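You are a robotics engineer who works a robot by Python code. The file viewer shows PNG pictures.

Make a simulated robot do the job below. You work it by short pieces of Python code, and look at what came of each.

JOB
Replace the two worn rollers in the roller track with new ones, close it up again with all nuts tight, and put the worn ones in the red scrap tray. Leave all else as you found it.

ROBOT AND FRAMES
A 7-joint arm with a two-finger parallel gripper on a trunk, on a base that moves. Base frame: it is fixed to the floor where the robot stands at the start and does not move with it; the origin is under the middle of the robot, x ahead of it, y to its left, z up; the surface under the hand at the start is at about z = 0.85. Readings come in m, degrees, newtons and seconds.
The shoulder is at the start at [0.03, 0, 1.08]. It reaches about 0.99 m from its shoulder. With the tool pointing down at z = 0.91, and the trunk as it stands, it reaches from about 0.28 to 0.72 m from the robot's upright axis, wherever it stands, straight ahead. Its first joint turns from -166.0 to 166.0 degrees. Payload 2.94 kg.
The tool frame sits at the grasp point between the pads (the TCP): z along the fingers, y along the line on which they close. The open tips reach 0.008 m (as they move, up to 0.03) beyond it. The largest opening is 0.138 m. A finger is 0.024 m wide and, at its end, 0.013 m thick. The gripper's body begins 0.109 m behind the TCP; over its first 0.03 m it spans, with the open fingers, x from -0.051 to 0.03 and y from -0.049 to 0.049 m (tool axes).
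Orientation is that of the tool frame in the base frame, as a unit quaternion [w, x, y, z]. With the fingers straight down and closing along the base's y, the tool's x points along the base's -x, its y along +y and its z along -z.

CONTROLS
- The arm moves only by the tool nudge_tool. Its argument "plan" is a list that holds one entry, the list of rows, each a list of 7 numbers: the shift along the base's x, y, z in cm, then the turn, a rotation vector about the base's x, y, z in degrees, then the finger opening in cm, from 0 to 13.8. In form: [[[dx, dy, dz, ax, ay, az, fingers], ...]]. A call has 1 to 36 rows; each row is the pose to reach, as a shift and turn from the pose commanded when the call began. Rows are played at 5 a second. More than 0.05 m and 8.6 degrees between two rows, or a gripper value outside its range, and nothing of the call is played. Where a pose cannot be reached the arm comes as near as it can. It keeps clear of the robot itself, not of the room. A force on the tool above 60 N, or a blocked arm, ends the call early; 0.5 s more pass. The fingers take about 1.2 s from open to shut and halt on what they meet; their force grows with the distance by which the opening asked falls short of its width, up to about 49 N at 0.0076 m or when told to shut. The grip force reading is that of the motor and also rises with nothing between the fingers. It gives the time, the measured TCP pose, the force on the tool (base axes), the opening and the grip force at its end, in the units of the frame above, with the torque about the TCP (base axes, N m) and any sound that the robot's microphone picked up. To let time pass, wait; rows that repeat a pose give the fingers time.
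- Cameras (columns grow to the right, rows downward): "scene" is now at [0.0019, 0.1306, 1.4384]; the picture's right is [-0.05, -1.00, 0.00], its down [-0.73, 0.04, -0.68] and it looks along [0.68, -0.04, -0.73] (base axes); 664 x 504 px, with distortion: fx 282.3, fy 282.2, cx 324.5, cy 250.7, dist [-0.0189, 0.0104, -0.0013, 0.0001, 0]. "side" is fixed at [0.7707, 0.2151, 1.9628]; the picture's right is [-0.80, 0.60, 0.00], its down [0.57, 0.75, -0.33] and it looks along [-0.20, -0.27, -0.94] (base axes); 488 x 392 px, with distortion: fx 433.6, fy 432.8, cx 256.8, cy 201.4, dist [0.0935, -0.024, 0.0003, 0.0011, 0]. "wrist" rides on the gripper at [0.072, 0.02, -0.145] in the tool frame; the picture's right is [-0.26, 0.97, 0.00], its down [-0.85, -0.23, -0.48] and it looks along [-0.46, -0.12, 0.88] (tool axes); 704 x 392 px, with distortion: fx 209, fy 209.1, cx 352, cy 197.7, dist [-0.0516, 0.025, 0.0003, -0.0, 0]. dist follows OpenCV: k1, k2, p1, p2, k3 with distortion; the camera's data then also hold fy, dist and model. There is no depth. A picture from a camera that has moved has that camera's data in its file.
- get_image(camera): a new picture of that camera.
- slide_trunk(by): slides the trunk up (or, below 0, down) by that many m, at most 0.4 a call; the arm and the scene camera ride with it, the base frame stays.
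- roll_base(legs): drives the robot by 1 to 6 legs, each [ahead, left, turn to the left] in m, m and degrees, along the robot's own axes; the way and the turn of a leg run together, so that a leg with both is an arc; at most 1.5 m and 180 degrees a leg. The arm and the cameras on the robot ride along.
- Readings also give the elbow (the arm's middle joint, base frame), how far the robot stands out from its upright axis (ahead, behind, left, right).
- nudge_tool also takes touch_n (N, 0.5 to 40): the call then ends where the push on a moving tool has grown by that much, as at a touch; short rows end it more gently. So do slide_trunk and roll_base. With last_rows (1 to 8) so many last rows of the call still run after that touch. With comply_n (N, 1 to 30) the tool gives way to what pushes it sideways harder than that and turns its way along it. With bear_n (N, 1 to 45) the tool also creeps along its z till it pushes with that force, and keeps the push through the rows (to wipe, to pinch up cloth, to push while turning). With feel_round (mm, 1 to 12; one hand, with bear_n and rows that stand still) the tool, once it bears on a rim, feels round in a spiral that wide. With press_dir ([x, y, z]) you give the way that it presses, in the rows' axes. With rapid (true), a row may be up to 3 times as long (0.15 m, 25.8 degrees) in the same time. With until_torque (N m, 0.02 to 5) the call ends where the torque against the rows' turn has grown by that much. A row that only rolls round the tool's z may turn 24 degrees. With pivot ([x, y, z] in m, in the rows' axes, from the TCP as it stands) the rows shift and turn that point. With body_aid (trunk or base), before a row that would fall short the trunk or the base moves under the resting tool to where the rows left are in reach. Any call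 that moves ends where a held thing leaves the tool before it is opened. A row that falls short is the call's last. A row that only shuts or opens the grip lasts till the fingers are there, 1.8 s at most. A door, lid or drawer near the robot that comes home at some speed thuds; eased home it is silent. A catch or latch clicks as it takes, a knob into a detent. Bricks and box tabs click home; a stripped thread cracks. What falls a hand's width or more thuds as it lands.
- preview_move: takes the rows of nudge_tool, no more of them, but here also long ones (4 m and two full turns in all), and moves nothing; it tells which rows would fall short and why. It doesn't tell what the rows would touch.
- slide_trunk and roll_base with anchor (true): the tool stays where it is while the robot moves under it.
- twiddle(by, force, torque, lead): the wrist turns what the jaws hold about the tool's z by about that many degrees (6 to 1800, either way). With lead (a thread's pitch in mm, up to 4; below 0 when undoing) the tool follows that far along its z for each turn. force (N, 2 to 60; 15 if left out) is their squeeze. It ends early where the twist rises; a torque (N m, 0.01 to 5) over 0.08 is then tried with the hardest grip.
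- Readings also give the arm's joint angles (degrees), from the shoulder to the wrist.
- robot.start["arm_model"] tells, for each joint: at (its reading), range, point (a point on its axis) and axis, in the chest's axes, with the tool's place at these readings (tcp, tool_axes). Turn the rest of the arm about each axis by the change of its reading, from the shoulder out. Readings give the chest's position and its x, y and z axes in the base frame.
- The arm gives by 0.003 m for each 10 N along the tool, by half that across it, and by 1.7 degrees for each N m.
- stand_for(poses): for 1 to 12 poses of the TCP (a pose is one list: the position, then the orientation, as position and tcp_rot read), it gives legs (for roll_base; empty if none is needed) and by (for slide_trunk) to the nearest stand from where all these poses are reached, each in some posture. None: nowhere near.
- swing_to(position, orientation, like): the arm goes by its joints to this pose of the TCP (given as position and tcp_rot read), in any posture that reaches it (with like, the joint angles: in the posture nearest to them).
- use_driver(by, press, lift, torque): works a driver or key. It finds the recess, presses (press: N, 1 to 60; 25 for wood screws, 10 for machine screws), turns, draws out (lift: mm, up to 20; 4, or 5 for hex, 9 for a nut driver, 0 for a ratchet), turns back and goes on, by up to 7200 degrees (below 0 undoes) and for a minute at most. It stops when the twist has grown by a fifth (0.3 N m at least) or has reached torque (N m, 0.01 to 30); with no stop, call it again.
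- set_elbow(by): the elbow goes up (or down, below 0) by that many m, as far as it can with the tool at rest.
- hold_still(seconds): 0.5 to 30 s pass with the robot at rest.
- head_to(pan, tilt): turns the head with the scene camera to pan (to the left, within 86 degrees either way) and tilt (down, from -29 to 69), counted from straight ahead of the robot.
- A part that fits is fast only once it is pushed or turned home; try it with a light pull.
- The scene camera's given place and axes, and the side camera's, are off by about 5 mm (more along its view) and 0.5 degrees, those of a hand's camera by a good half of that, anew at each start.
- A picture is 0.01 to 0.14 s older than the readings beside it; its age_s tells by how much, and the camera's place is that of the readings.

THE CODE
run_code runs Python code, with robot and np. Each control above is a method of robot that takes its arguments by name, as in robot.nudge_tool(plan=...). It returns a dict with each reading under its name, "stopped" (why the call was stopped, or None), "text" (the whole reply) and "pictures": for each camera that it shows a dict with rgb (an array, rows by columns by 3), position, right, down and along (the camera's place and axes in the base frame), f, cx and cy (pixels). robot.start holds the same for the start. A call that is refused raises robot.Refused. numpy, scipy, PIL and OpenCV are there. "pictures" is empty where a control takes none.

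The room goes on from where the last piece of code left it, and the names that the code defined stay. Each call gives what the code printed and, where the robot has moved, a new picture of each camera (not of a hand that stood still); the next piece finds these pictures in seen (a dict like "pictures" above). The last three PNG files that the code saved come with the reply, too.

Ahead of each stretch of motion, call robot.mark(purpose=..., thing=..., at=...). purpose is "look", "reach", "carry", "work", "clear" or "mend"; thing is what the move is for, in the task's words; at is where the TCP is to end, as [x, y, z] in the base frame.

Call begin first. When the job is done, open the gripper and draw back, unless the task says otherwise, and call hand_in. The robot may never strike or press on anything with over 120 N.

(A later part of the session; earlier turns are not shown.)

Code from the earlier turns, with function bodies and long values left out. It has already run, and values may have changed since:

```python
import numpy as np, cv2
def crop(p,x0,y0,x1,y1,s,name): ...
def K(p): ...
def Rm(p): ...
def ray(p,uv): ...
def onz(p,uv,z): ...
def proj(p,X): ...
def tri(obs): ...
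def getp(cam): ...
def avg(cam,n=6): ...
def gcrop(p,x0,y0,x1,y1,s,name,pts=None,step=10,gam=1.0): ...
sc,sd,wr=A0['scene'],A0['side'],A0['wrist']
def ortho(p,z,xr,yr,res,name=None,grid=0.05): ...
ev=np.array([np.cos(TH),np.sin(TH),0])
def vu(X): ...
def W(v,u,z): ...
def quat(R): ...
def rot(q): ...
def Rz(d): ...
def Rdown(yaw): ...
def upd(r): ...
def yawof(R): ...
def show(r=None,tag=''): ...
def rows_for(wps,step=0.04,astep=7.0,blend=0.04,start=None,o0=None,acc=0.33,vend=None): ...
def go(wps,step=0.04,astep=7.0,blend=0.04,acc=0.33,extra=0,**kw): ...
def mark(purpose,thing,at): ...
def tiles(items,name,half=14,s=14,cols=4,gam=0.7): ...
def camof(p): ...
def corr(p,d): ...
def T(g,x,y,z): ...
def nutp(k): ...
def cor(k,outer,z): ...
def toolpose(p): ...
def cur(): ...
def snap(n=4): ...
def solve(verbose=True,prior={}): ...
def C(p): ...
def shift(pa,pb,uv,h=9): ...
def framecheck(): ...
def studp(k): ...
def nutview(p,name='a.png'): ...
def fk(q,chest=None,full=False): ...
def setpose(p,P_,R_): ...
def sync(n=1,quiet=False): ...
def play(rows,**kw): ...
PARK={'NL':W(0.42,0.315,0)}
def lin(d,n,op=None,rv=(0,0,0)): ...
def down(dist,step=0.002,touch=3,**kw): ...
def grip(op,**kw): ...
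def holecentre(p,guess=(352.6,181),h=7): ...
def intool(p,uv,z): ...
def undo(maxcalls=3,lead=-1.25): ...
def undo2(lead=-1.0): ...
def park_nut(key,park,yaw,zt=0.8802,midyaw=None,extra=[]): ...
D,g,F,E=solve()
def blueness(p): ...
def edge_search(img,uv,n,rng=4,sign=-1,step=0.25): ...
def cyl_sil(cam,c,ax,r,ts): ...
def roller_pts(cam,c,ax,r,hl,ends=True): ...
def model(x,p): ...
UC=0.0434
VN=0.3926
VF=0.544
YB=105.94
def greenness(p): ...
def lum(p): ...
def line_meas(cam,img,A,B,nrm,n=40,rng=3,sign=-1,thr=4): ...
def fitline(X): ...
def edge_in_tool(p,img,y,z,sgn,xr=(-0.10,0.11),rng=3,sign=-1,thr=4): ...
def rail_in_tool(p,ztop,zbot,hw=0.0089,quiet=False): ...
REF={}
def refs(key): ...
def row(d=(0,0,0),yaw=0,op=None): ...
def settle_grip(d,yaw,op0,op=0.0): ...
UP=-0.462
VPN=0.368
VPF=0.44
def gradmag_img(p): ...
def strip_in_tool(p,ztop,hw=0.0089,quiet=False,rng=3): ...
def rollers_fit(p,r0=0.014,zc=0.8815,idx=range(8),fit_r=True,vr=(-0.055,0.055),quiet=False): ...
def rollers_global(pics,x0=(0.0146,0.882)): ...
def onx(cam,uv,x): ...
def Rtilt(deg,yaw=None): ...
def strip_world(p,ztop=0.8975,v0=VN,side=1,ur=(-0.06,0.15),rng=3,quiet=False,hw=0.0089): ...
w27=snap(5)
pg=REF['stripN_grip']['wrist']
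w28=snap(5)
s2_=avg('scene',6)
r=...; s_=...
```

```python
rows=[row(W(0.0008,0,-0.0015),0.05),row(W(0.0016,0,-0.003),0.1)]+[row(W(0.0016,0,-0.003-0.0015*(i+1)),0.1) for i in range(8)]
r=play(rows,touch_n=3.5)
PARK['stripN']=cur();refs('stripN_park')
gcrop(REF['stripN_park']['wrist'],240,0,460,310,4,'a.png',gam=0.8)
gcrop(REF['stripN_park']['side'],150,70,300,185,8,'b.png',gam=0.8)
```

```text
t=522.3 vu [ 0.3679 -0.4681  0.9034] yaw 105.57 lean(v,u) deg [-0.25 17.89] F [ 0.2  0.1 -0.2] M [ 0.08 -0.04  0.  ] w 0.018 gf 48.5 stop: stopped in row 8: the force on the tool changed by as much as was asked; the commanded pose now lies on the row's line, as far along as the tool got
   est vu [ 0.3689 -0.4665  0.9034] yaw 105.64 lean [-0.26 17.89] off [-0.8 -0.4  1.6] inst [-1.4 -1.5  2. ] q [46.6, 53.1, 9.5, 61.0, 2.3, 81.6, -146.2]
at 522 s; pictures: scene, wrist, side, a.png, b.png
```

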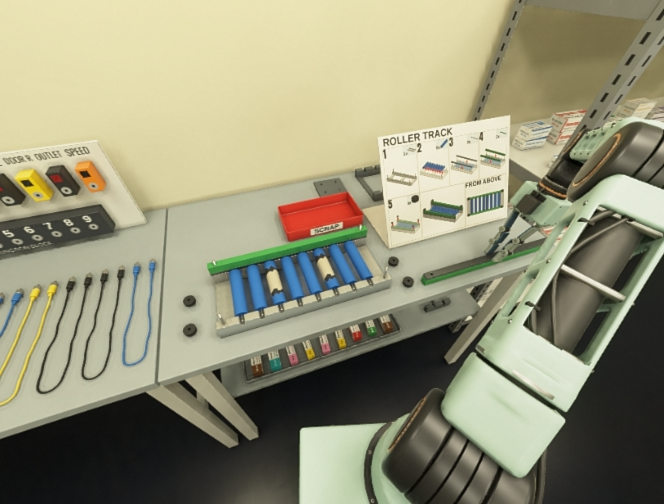

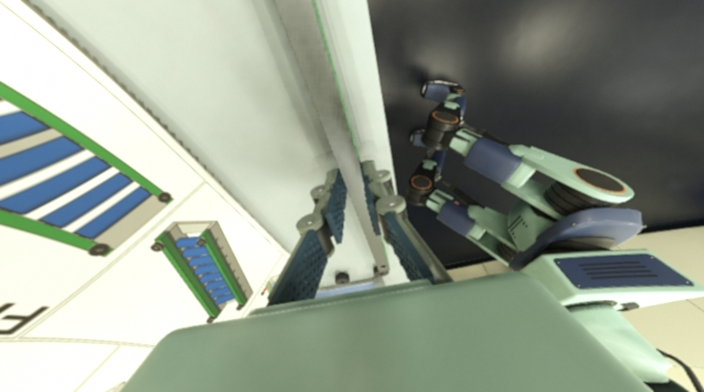

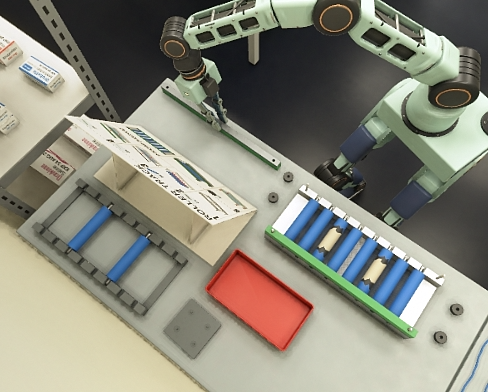

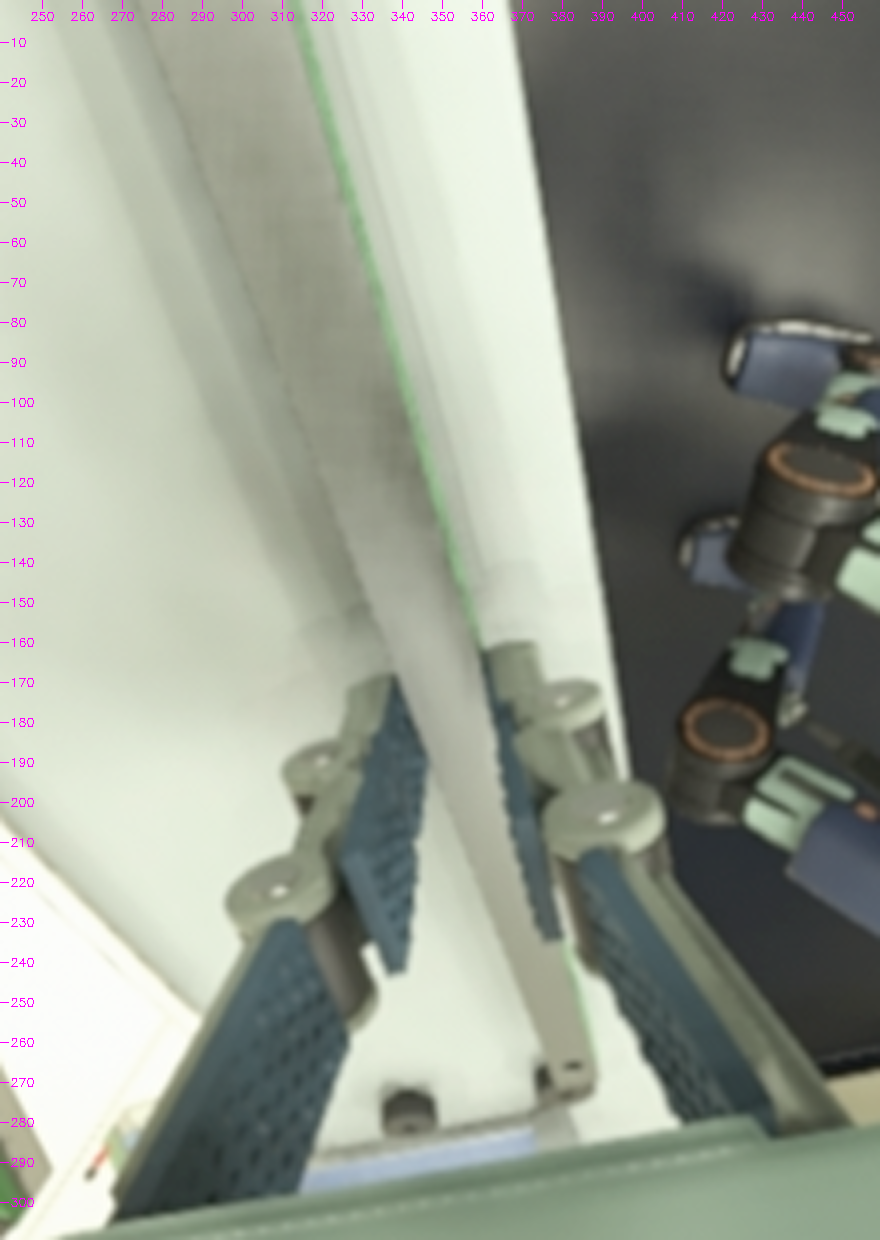

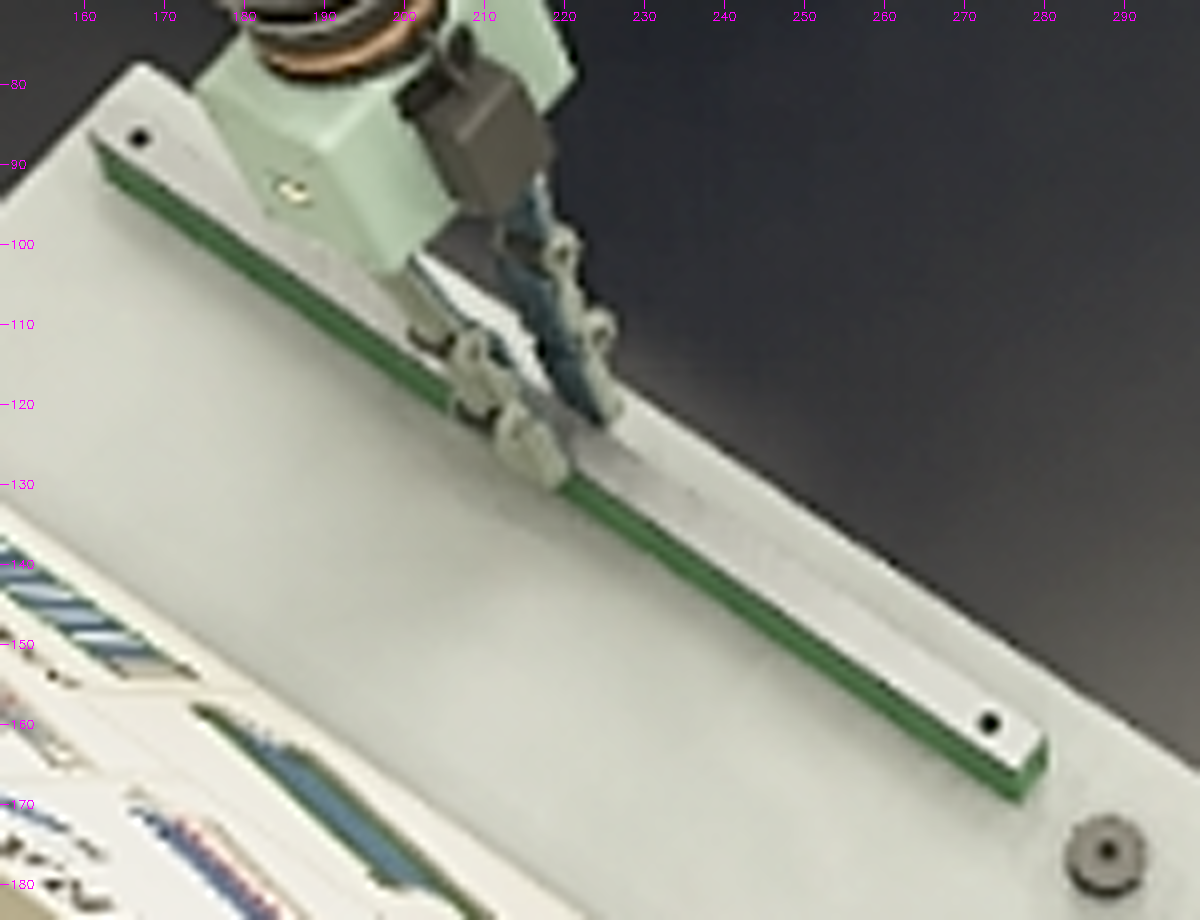

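```python
mark('clear','near strip',cur()[0]+[0,0,0.05])
grip(3.0);refs('stripN_rel')
P_,R_=cur()
mark('reach','far green rail',W(VF,UC,0.931))
r=go([(P_+[0,0,0.055],R_),(W(0.43,-0.17,1.0),Rtilt(6)),(W(VF,UC,0.992),Rdown(YB),3.2),(W(VF,UC,0.931),)],blend=[0.03,0.08,0.035])
w30=snap(5);zt_=cur()[0][2];rail_in_tool(w30,zt_-g['zr1'],zt_-g['zr0']);o=rollers_fit(w30,idx=[1,3,4],zc=0.8825)
gcrop(w30,200,0,560,300,4,'a.png',gam=0.8,step=20)
```

```text
t=522.9 vu [ 0.3679 -0.4681  0.9033] yaw 105.57 lean(v,u) deg [-0.25 17.89] F [ 0.5 -0.3  0.1] M [-0.   -0.01 -0.06] w 0.0299 gf 0.1 stop: None
   est vu [ 0.3685 -0.4665  0.9036] yaw 105.64 lean [-0.29 17.94] off [-0.9 -0.8  1.6] inst [-1.2 -1.9  1.8] q [46.6, 53.1, 9.5, 61.0, 2.3, 81.7, -146.2]
   > mean force: [-0.38, 0.15, 0.09]
 t=527.4 vu [0.5428 0.043  0.9298] yaw 106.26 lean(v,u) deg [ 0.07 -0.09] F [-0.6 -0.2  0.1] M [-0.02 -0.   -0.01] w 0.0313 gf 0.1 stop: None
   est vu [0.543  0.0426 0.9305] yaw 106.19 lean [ 0.06 -0.13] off [-0.7 -0.6  1.6] inst [-0.1  0.   1.6] q [-6.2, 31.7, 21.1, 94.8, -13.4, 56.0, -74.2]
rail in tool: y0 -0.22 mm, width 17.49, skew 0.24 deg (0.25/0.23), n 60 60, res 0.05 0.14
 roller 3 du -0.27 mm r 14.60 25 25 0.1
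 roller 4 du -0.34 mm r 14.71 19 20 0.08
at 527 s; pictures: scene, wrist, side, a.png
```

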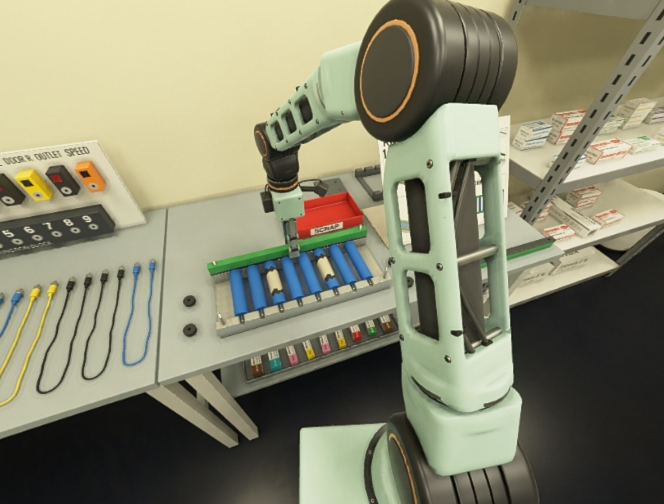

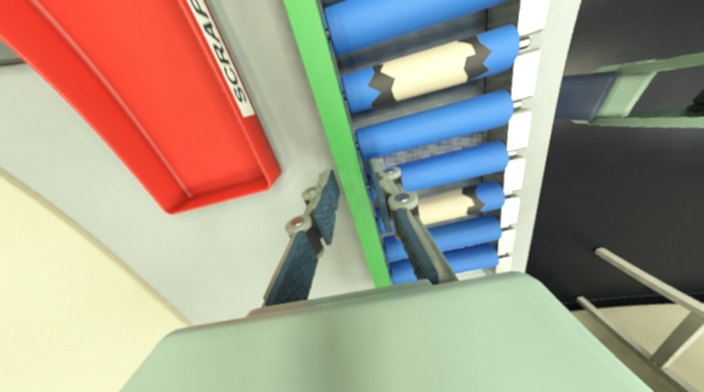

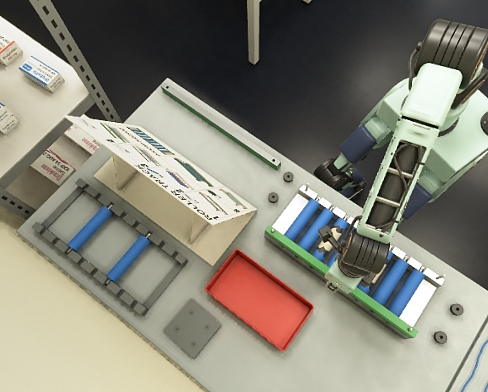

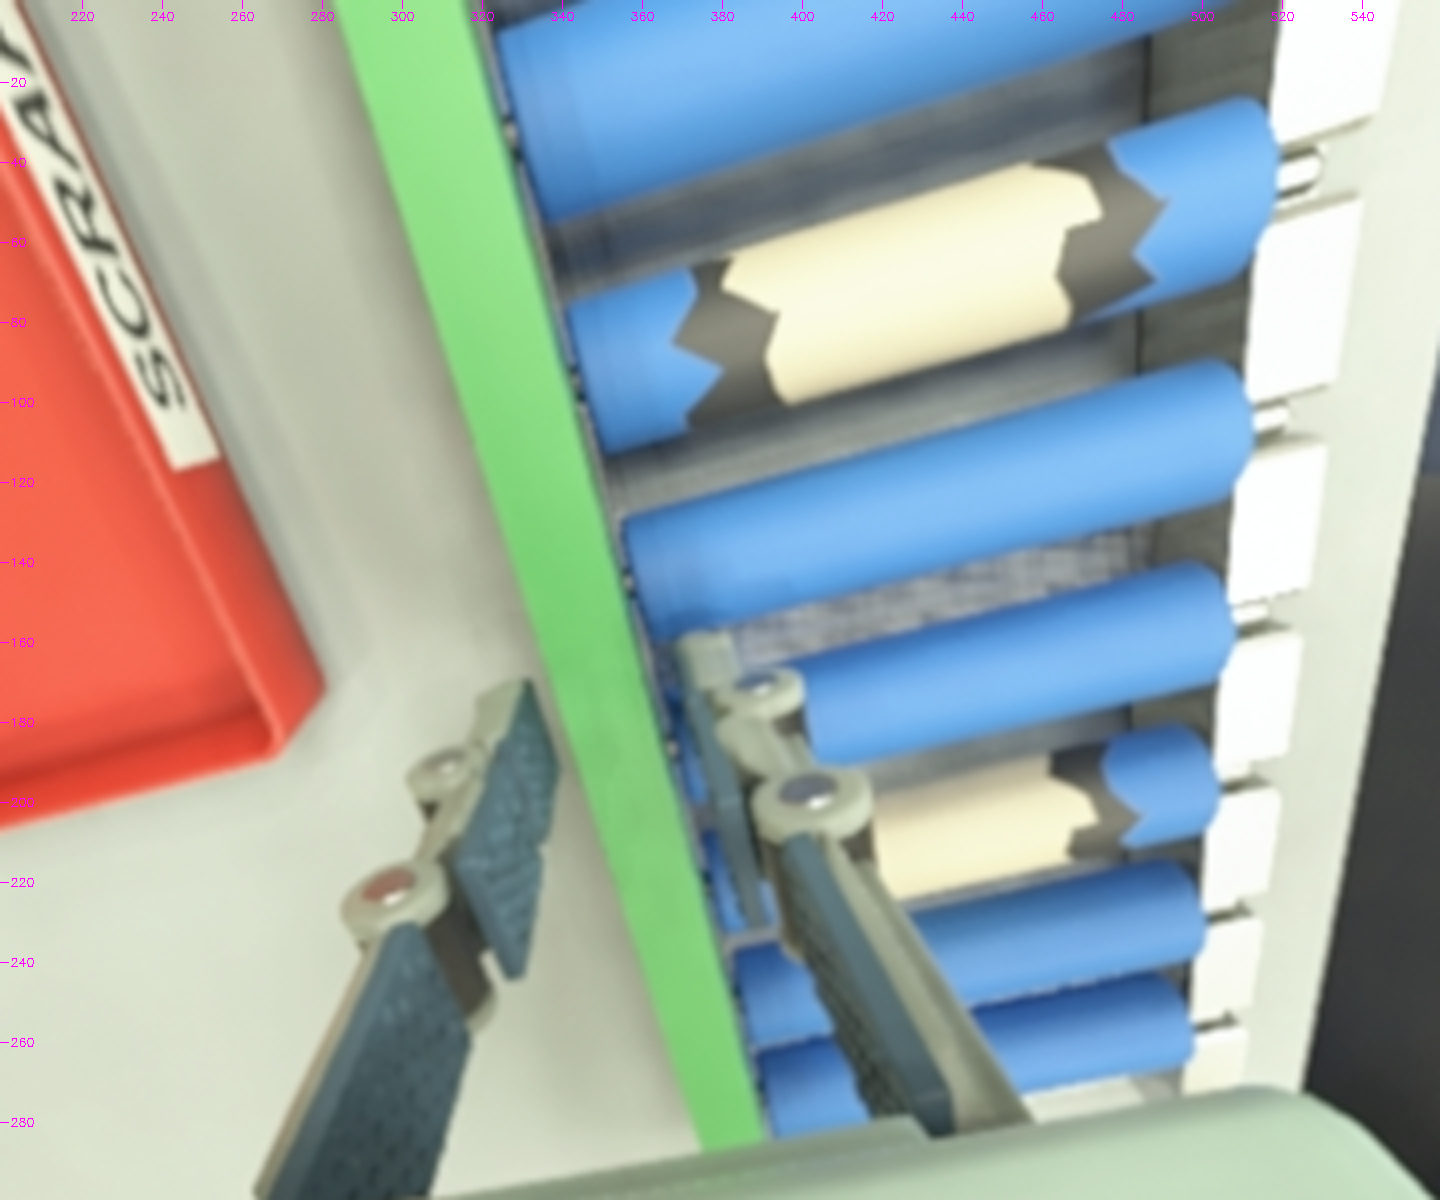

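```python
r=settle_grip(W(-0.0001,0.0003,0),-0.24,2.6)
refs('railF_grip');ZRF=cur()[0][2];rail_in_tool(REF['railF_grip']['wrist'],ZRF-g['zr1'],ZRF-g['zr0'])
mark('carry','far green rail',W(VPF,UP,0.883))
r=go([(cur()[0]+[0,0,0.046],)],step=0.008,touch_n=10)
refs('railF_hover');rail_in_tool(REF['railF_hover']['wrist'],ZRF-g['zr1'],ZRF-g['zr0'])
if not r['stopped'] and r['width']>0.016:
    r=go([(W(0.49,0.0,0.984),),(W(VPF+0.01,-0.2,0.984),),(W(VPF,UP,0.975),),(W(VPF,UP,0.891),)],blend=[0.04,0.08,0.05],step=0.036)
    r=down(0.013,touch=4)
    PARK['railF']=cur();refs('railF_park');rail_in_tool(REF['railF_park']['wrist'],ZRF-g['zr1'],ZRF-g['zr0'])
```

```text
t=528.6 vu [0.5428 0.0431 0.9298] yaw 105.69 lean(v,u) deg [ 0.05 -0.25] F [-0.5 -0.6  0.2] M [-0.04 -0.02  0.02] w 0.018 gf 49.0 stop: None
   est vu [0.5432 0.043  0.9311] yaw 105.67 lean [ 0.1 -0.2] off [-0.7 -0.5  1.5] inst [-0.7 -0.4  1.2] q [-6.3, 31.6, 21.0, 94.8, -13.3, 56.0, -73.7]
   > mean force: [0.06, -0.3, -0.12]
rail in tool: y0 -0.38 mm, width 17.41, skew -0.20 deg (-0.20/-0.20), n 60 46, res 0.08 0.17
 t=531.2 vu [0.5446 0.0438 0.9773] yaw 105.69 lean(v,u) deg [ 0.05 -0.25] F [-0.2  0.1 -2. ] M [-0.01 -0.04  0.03] w 0.018 gf 49.1 stop: None
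   est vu [0.544  0.0437 0.9775] yaw 105.64 lean [ 0.09 -0.18] off [-0.6 -0.5  1.6] inst [-0.5 -0.5  1.9] q [-5.7, 28.4, 22.0, 91.6, -11.8, 62.2, -74.8]
rail in tool: y0 -0.38 mm, width 17.36, skew -0.17 deg (-0.17/-0.17), n 60 47, res 0.06 0.16
 t=535.4 vu [ 0.4395 -0.4622  0.8895] yaw 105.69 lean(v,u) deg [ 0.05 -0.25] F [ 0.4 -0.5 -1.1] M [-0.01 -0.01 -0.02] w 0.018 gf 48.4 stop: None
   est vu [ 0.4393 -0.4625  0.8898] yaw 105.66 lean [ 0.03 -0.19] off [-0.5 -0.3  1.5] inst [0.  0.2 1.1] q [37.8, 47.7, 10.3, 71.4, -8.8, 61.5, -132.3]
 t=537.3 vu [ 0.4404 -0.4609  0.8826] yaw 105.69 lean(v,u) deg [ 0.05 -0.25] F [-0.8  0.3  0. ] M [-0.03  0.01 -0.02] w 0.018 gf 48.8 stop: stopped in row 7: the force on the tool changed by as much as was asked; the commanded pose now lies on the row's line, as far along as the tool got
   est vu [ 0.44   -0.4611  0.8821] yaw 105.67 lean [ 0.03 -0.16] off [-0.4 -0.2  1.6] inst [-0.3  0.1  2.1] q [37.7, 48.3, 10.3, 71.7, -8.9, 60.7, -132.1]
rail in tool: y0 -0.48 mm, width 17.22, skew -0.04 deg (-0.06/-0.02), n 60 46, res 0.05 0.13
at 537 s; pictures: scene, wrist, side
```

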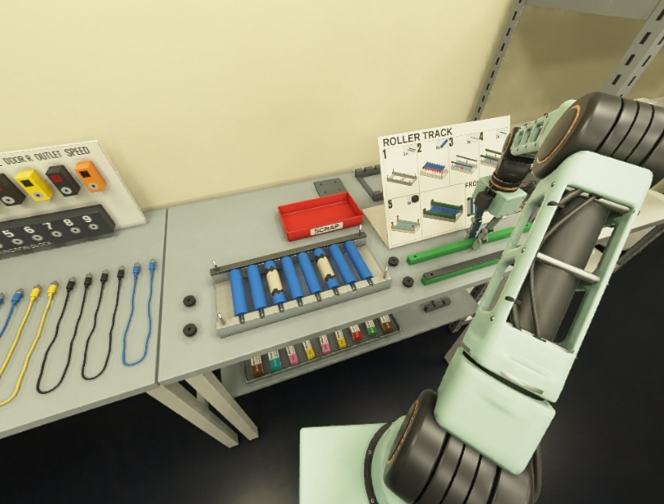

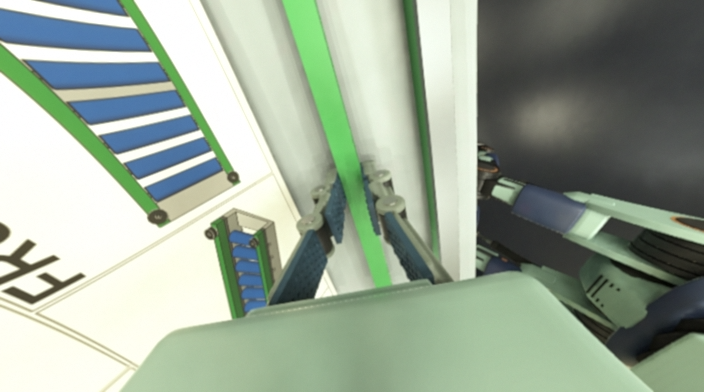

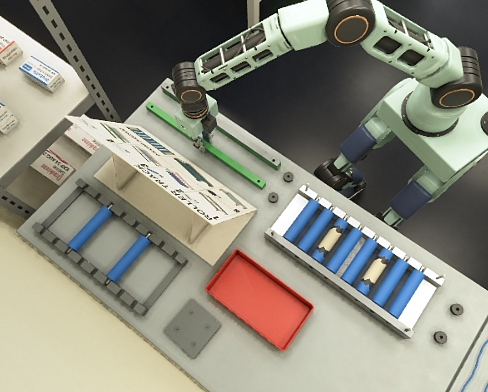

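```python
mark('clear','far green rail',cur()[0]+[0,0,0.05])
grip(3.0);refs('railF_rel');rail_in_tool(REF['railF_rel']['wrist'],ZRF-g['zr1'],ZRF-g['zr0'])
P_,R_=cur();RS=Rtilt(18,105.9)
mark('reach','far strip',W(0.5436,0.0398,0.922))
r=go([(P_+[0,0,0.055],R_),(W(0.455,-0.2,0.995),Rtilt(6)),(W(0.50,-0.05,0.995),Rtilt(14)),(W(0.5436,0.0398,0.975),RS,2.5),(W(0.5436,0.0398,0.931),RS,2.4)],blend=[0.03,0.08,0.05,0.03])
w31=snap(5);strip_world(w31,v0=VF);o=rollers_fit(w31,idx=[1,3]);print('y axis',vu(cur()[1].apply([0,1,0])).round(4))
gcrop(w31,260,0,460,310,4,'a.png',gam=0.8)
```

```text
t=537.8 vu [ 0.4404 -0.4609  0.8826] yaw 105.69 lean(v,u) deg [ 0.05 -0.25] F [-1.  -0.1 -0.3] M [-0.   -0.01  0.01] w 0.0299 gf 0.0 stop: None
   est vu [ 0.44   -0.461   0.8822] yaw 105.68 lean [ 0.03 -0.16] off [-0.4 -0.2  1.8] inst [-0.3  0.1  2.1] q [37.7, 48.3, 10.3, 71.7, -8.9, 60.7, -132.1]
   > mean force: [0.18, -0.07, 0.2]
rail in tool: y0 -0.40 mm, width 17.41, skew -0.06 deg (-0.05/-0.06), n 60 60, res 0.07 0.09
 t=542.0 vu [0.5435 0.0395 0.9321] yaw 106.23 lean(v,u) deg [ 0.04 17.76] F [ 0.2 -0.6 -0.2] M [0.02 0.02 0.02] w 0.024 gf 0.0 stop: None
   est vu [0.5441 0.0389 0.9318] yaw 106.24 lean [ 0.05 17.79] off [-0.4 -0.2  1.8] inst [-0.4 -0.3  2. ] q [7.4, 33.5, 26.2, 95.6, 4.9, 54.1, -94.2]
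Traceback (most recent call last):
  File "code53", line 7, in <module>
    w31=snap(5);strip_world(w31,v0=VF);o=rollers_fit(w31,idx=[1,3]);print('y axis',vu(cur()[1].apply([0,1,0])).round(4))
                ~~~~~~~~~~~^^^^^^^^^^^
  File "code45", line 13, in strip_world
    X=vu(onz(cam,uv[ok],ztop));c,e=fitline(np.c_[X[:,1]-UC,X[:,0]])
         ~~~^^^^^^^^^^^^^^^^^
  File "code2", line 13, in onz
    d=ray(p,uv); o=np.array(p['position'])
  File "code2", line 8, in ray
    n=cv2.undistortPointsIter(np.array(uv,float).reshape(-1,1,2),K(p),np.array(p['dist'],float),None,None,(cv2.TERM_CRITERIA_COUNT|cv2.TERM_CRITERIA_EPS,100,1e-10)).reshape(-1,2)
      ~~~~~~~~~~~~~~~~~~~~~~~^^^^^^^^^^^^^^^^^^^^^^^^^^^^^^^^^^^^^^^^^^^^^^^^^^^^^^^^^^^^^^^^^^^^^^^^^^^^^^^^^^^^^^^^^^^^^^^^^^^^^^^^^^^^^^^^^^^^^^^^^^^^^^^^^^^^^^^
cv2.error: OpenCV(4.12.0) /io/opencv/modules/calib3d/src/undistort.dispatch.cpp:347: error: (-215:Assertion failed) CV_IS_MAT(_src) && CV_IS_MAT(_dst) && (_src->rows == 1 || _src->cols == 1) && (_dst->rows == 1 || _dst->cols == 1) && _src->cols + _src->rows - 1 == _dst->rows + _dst->cols - 1 && (CV_MAT_TYPE(_src->type) == CV_32FC2 || CV_MAT_TYPE(_src->type) == CV_64FC2) && (CV_MAT_TYPE(_dst->type) == CV_32FC2 || CV_MAT_TYPE(_dst->type) == CV_64FC2) in function 'cvUndistortPointsInternal'
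at 542 s; pictures: scene, wrist, side
```

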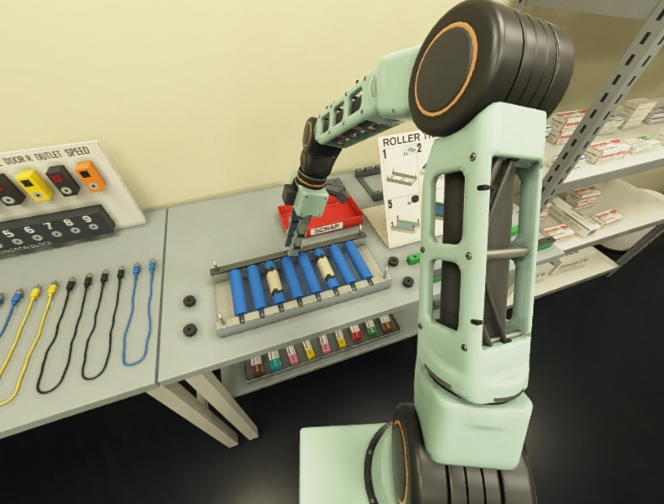

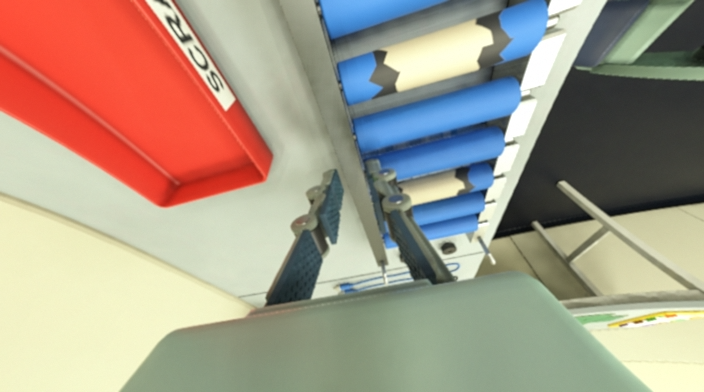

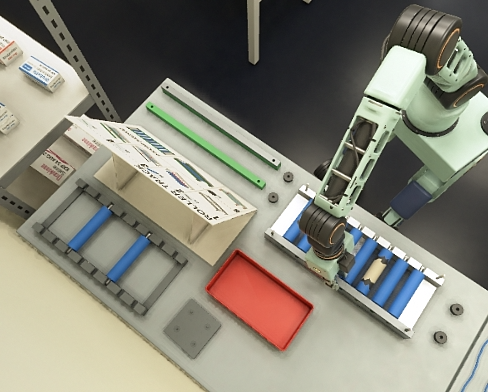

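```python
def strip_world(p,ztop=0.8975,v0=VN,side=1,ur=(-0.06,0.15),rng=3,quiet=False,hw=0.0089,sign=-1,thr=8,uc=None):
    uc=UC if uc is None else uc
    cam=C(p);uv,ok,s,b=line_meas(cam,lum(p),W(v0+side*hw,uc-UC+ur[0],ztop),W(v0+side*hw,uc-UC+ur[1],ztop),side*ev,n=60,rng=rng,thr=thr,sign=sign)
    if ok.sum()<8: print('few',ok.sum());return None
    X=vu(onz(cam,uv[ok],ztop));c,e=fitline(np.c_[X[:,1]-uc,X[:,0]])
    if not quiet: print('edge-based centre v %.4f, yaw %.2f, n %d res %.2f'%(c[0]-side*hw,106-np.degrees(c[1]),ok.sum(),e*1e3))
    return c[0]-side*hw,106-np.degrees(c[1])
strip_world(w31,v0=VF,sign=1,thr=4);strip_world(w31,v0=VF,side=-1,ur=(-0.06,0.03),thr=4);o=rollers_fit(w31,idx=[1,3]);print('y axis',vu(cur()[1].apply([0,1,0])).round(4))
gcrop(w31,260,0,460,310,4,'a.png',gam=0.8,pts=[proj(C(w31),W(VF+s*0.0089,u,0.8975)) for s in(-1,1) for u in np.arange(-0.06,0.26,0.03)])
```

```text
edge-based centre v 0.5441, yaw 106.06, n 55 res 0.16
edge-based centre v 0.5442, yaw 105.89, n 45 res 0.08
 roller 3 du 1.31 mm r 14.87 25 25 0.11
y axis [-1.     -0.0036 -0.002 ]
at 542 s; pictures: a.png
```

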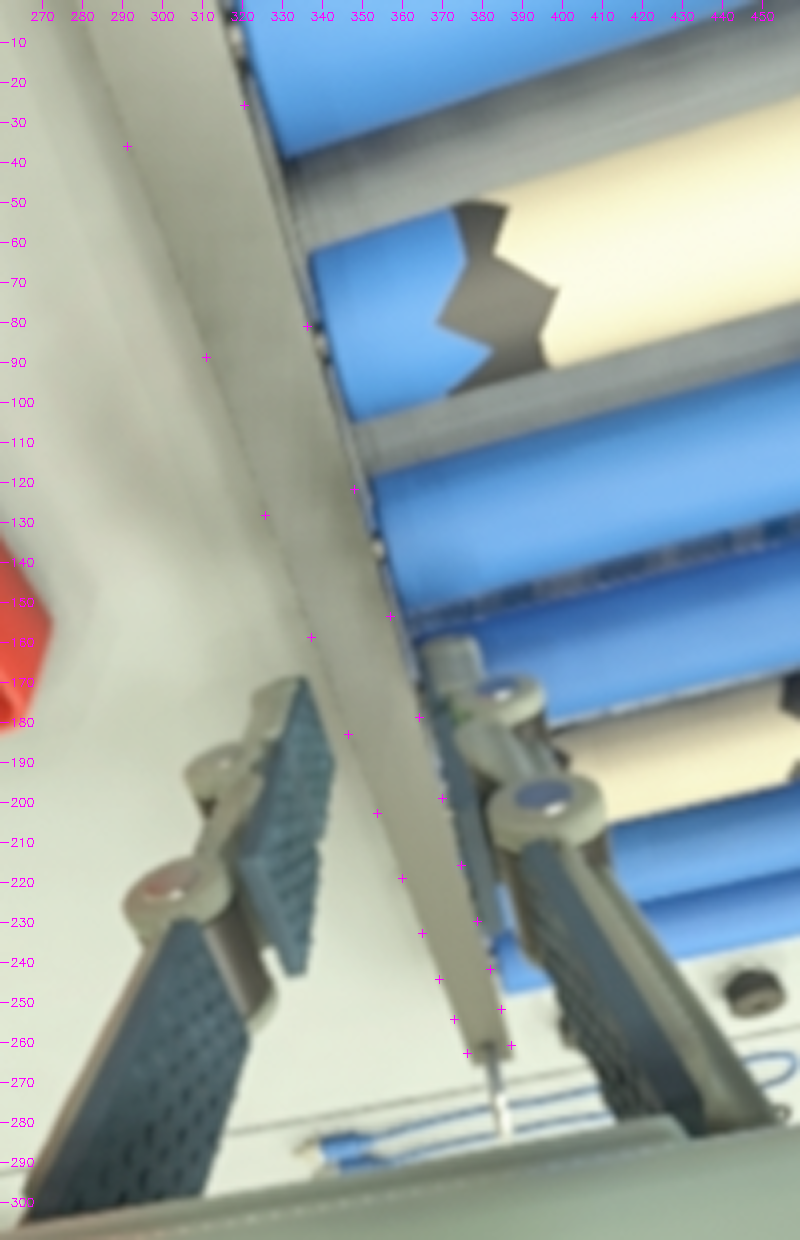

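```python
P_,R_=cur()
r=go([(W(0.5440,0.0398,0.9220),Rz(-0.12)*R_,2.4)],step=0.0025,touch_n=3)
P_,R_=cur();print('corner',vu(P_+R_.apply([0.012,0,0.0283])).round(4),'y axis',vu(R_.apply([0,1,0])).round(4))
w32=snap(5);strip_world(w32,v0=VF,sign=1,thr=4);o=rollers_fit(w32,idx=[3])
if not r['stopped'] and 0.9208<P_[2]<0.923:
    r=play([row(op=0.0)]*3)
    refs('stripF_grip');strip_world(REF['stripF_grip']['wrist'],v0=VF,sign=1,thr=4)
    mark('carry','far strip',W(VPF,UP-0.004,0.903))
    r=go([(cur()[0]+[0,0,0.052],)],step=0.006,touch_n=10)
    refs('stripF_hover')
    tiles([(REF[k]['wrist'],(383,268)) for k in('stripN_grip','stripN_hover','stripF_grip','stripF_hover')],'a.png',half=12,s=14)
```

```text
t=543.6 vu [0.5436 0.0414 0.9213] yaw 106.23 lean(v,u) deg [ 0.04 17.76] F [-0.8 -1.1  0.8] M [0.03 0.05 0.03] w 0.024 gf 0.1 stop: None
   est vu [0.5435 0.0409 0.922 ] yaw 106.24 lean [ 0.03 17.71] off [-0.4 -0.2  1.8] inst [-0.6 -0.2  1.9] q [7.1, 34.3, 26.1, 96.2, 4.6, 52.7, -94.1]
corner [0.5436 0.0382 0.8913] y axis [-1.     -0.0037 -0.0017]
edge-based centre v 0.5441, yaw 106.04, n 51 res 0.09
 roller 3 du 1.70 mm r 14.93 24 25 0.09
 t=544.8 vu [0.5434 0.0403 0.9216] yaw 105.81 lean(v,u) deg [ 0.17 17.67] F [ 1.9 -0.4  0.4] M [0.01 0.02 0.  ] w 0.018 gf 48.9 stop: None
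   est vu [0.5438 0.0403 0.9219] yaw 105.74 lean [ 0.16 17.71] off [-0.3 -0.2  1.9] inst [ 0.1 -0.4  1.9] q [7.1, 34.2, 26.0, 96.3, 4.7, 52.6, -93.7]
   > mean force: [0.38, -0.22, 0.23]
edge-based centre v 0.5440, yaw 105.99, n 49 res 0.08
 t=547.7 vu [0.5449 0.0407 0.9723] yaw 105.81 lean(v,u) deg [ 0.17 17.67] F [ 0.2 -0.1 -1.4] M [ 0.01  0.01 -0.01] w 0.018 gf 48.7 stop: None
   est vu [0.5444 0.0404 0.9738] yaw 105.75 lean [ 0.18 17.73] off [-0.3 -0.3  1.7] inst [-0.2 -0.6  1.1] q [7.8, 30.1, 27.0, 93.3, 5.7, 59.3, -92.7]
at 548 s; pictures: scene, wrist, side, a.png
```

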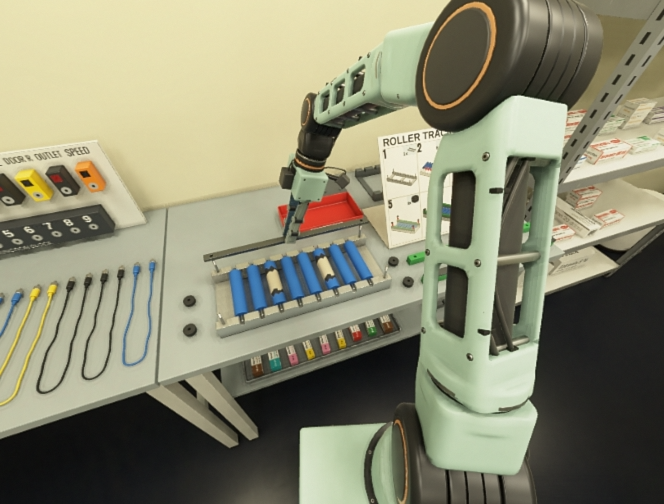

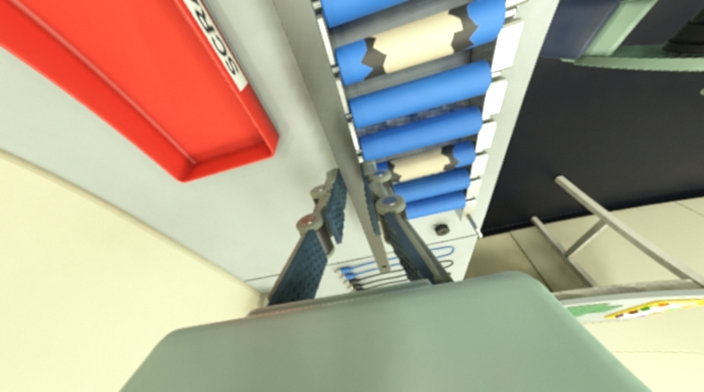

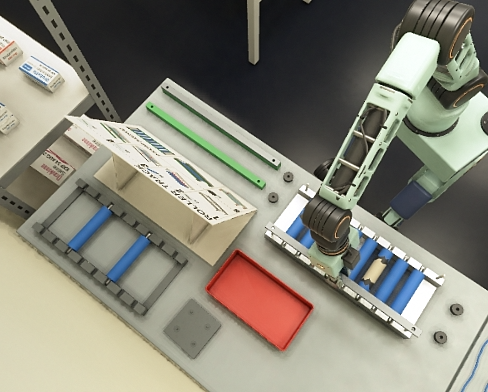

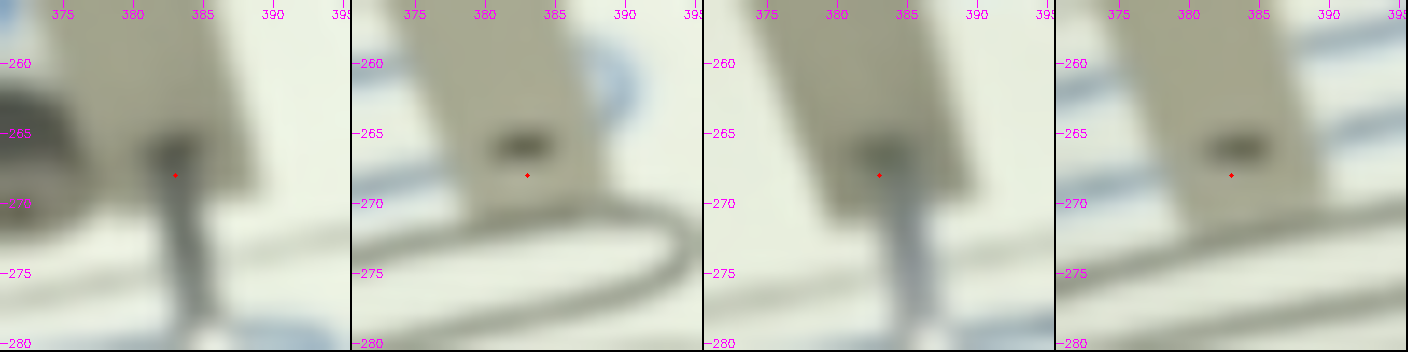

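```python
P_,R_=cur();Rp=Rz(-0.2)*R_
r=go([(W(0.49,-0.003,0.98),),(W(VPF+0.01,-0.2,0.98),),(W(0.4403,-0.4637,0.972),Rp),(W(0.4403,-0.4637,0.912),)],blend=[0.04,0.08,0.04],step=0.032)
w33=snap(5);gcrop(w33,240,0,460,310,4,'a.png',gam=0.8)
def rail_world(p,v0,uc,zbot=0.8495,hw=0.0089,ur=(-0.09,0.0),rng=3):
    cam=C(p);uv,ok,s,b=line_meas(cam,greenness(p),W(v0-hw,uc+ur[0],zbot),W(v0-hw,uc+ur[1],zbot),-ev,n=40,rng=rng,thr=3)
    if ok.sum()<8: print('few',ok.sum());return None
    X=vu(onz(cam,uv[ok],zbot));c,e=fitline(np.c_[X[:,1]-uc,X[:,0]]);print('rail centre v %.4f yaw %.2f n %d'%(c[0]+hw,106-np.degrees(c[1]),ok.sum()))
rail_world(w33,0.44,-0.461);rail_world(REF['stripN_park']['wrist'],0.3677,-0.462)
```

```text
t=552.4 vu [ 0.4386 -0.4636  0.9108] yaw 105.90 lean(v,u) deg [ 0.09 17.77] F [ 1.   0.3 -2.1] M [-0.03  0.02  0.01] w 0.018 gf 48.7 stop: None
   est vu [ 0.4398 -0.4643  0.9115] yaw 105.75 lean [ 0.13 17.74] off [-0.4 -0.2  1.8] inst [-0.8  0.2  2.1] q [42.4, 61.5, 15.2, 44.0, -1.6, 89.2, -138.9]
rail centre v 0.4399 yaw 106.08 n 40
rail centre v 0.3680 yaw 105.91 n 40
at 552 s; pictures: scene, wrist, side, a.png
```

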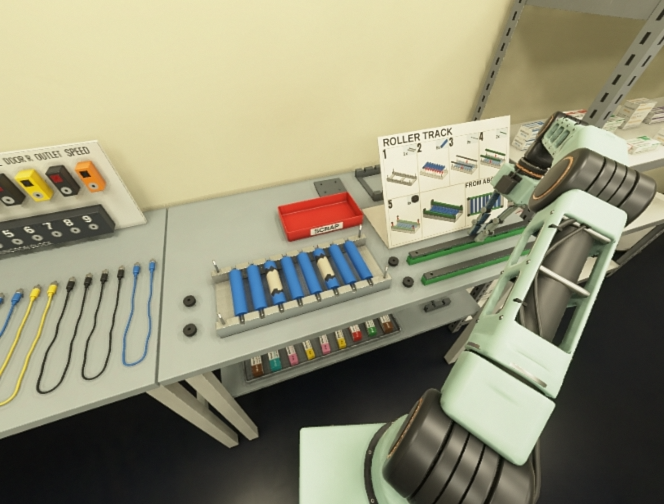

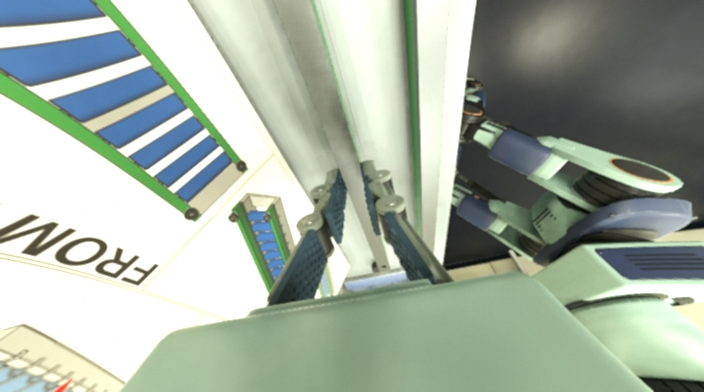

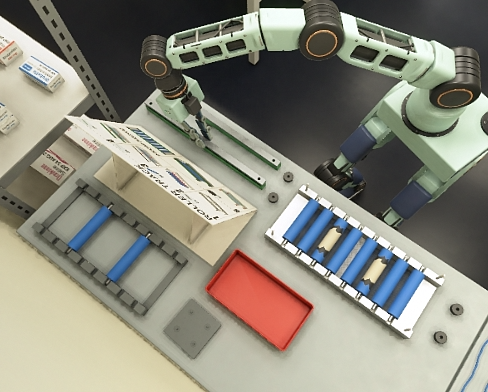

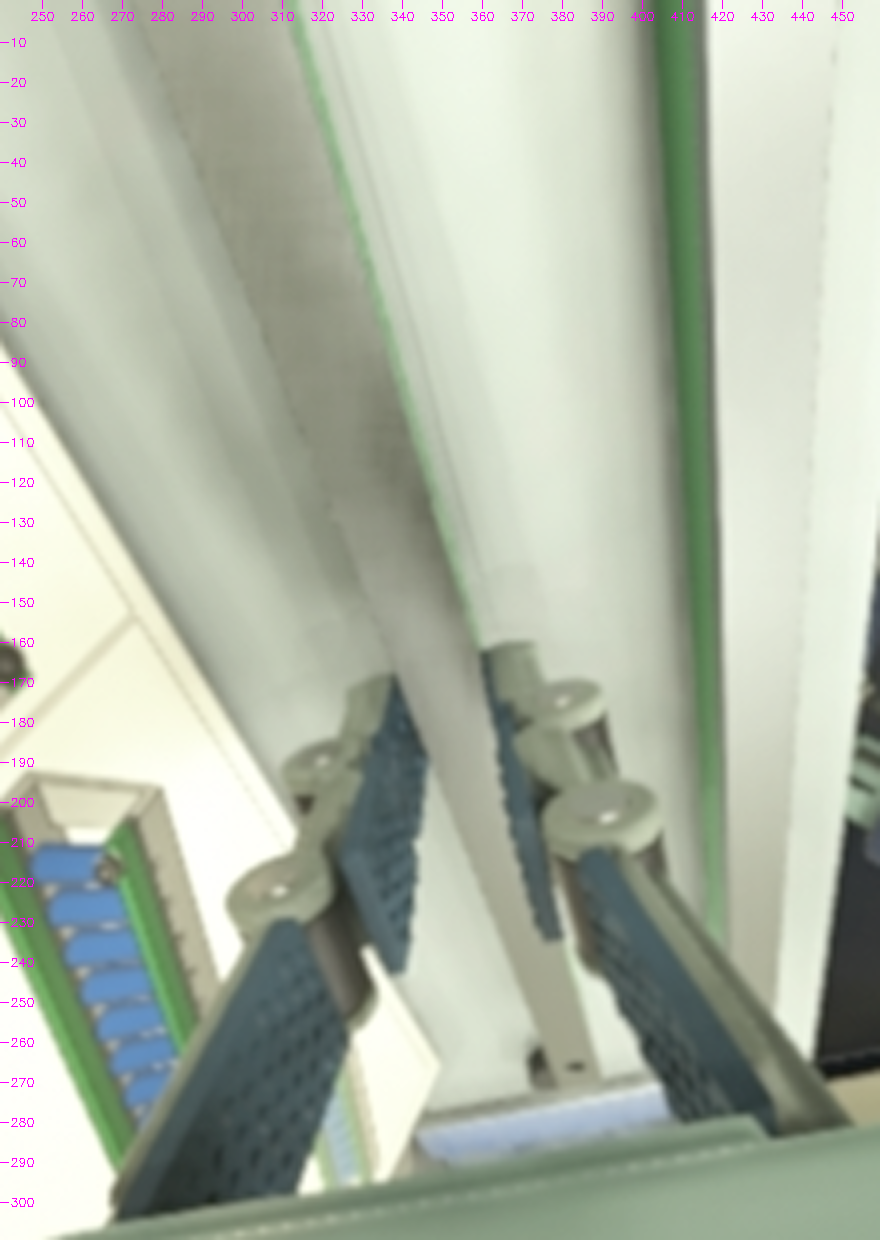

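```python
r=down(0.0135,step=0.0015,touch=3.5)
PARK['stripF']=cur();refs('stripF_park')
if r['stopped']:
    mark('clear','far strip',cur()[0]+[0,0,0.05])
    grip(3.0);refs('stripF_rel')
    P_,R_=cur();VC=(VN+VF)/2;U2=UC-0.066;U5=UC+0.066
    mark('reach','right worn roller',W(VC,U2,0.909))
    r=go([(P_+[0,0,0.055],R_),(W(0.45,-0.22,1.0),Rz(-42)*Rtilt(8)),(W(VC,U2,0.99),Rdown(20),3.1),(W(VC,U2,0.936),Rdown(15.94),3.1)],blend=[0.03,0.08,0.03],astep=8)
    w34=snap(6);gcrop(w34,200,0,520,300,4,'a.png',gam=0.8,step=20)
```

```text
t=554.6 vu [ 0.4399 -0.4643  0.904 ] yaw 105.90 lean(v,u) deg [ 0.09 17.77] F [ 0.  -0.3 -0.5] M [0.   0.01 0.02] w 0.018 gf 48.2 stop: stopped in row 9: the force on the tool changed by as much as was asked; the commanded pose now lies on the row's line, as far along as the tool got
   est vu [ 0.4396 -0.465   0.904 ] yaw 105.74 lean [ 0.16 17.72] off [-0.2 -0.   1.9] inst [0.4 0.4 2.1] q [42.5, 62.0, 15.2, 44.3, -1.7, 88.4, -139.0]
 t=555.4 vu [ 0.4398 -0.4643  0.904 ] yaw 105.90 lean(v,u) deg [ 0.09 17.77] F [-0.1 -0.2  0.2] M [ 0.01 -0.02  0.  ] w 0.0303 gf 0.1 stop: None
   est vu [ 0.4397 -0.4648  0.9041] yaw 105.74 lean [ 0.16 17.73] off [-0.1  0.1  1.9] inst [0.3 0.4 2.1] q [42.5, 62.0, 15.2, 44.3, -1.7, 88.4, -139.0]
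   > mean force: [0.3, 0.1, 0.28]
 t=559.5 vu [ 0.4675 -0.022   0.9355] yaw 16.32 lean(v,u) deg [-0.13 -0.1 ] F [0.6 0.7 0. ] M [ 0.02 -0.01 -0.01] w 0.0303 gf 0.0 stop: None
   est vu [ 0.4683 -0.0215  0.9361] yaw 16.31 lean [-0.12 -0.08] off [-0.1 -0.1  1.8] inst [-0.2 -0.6  1.6] q [-4.5, 19.7, 11.6, 111.2, -5.2, 49.7, 2.5]
at 559 s; pictures: scene, wrist, side, a.png
```

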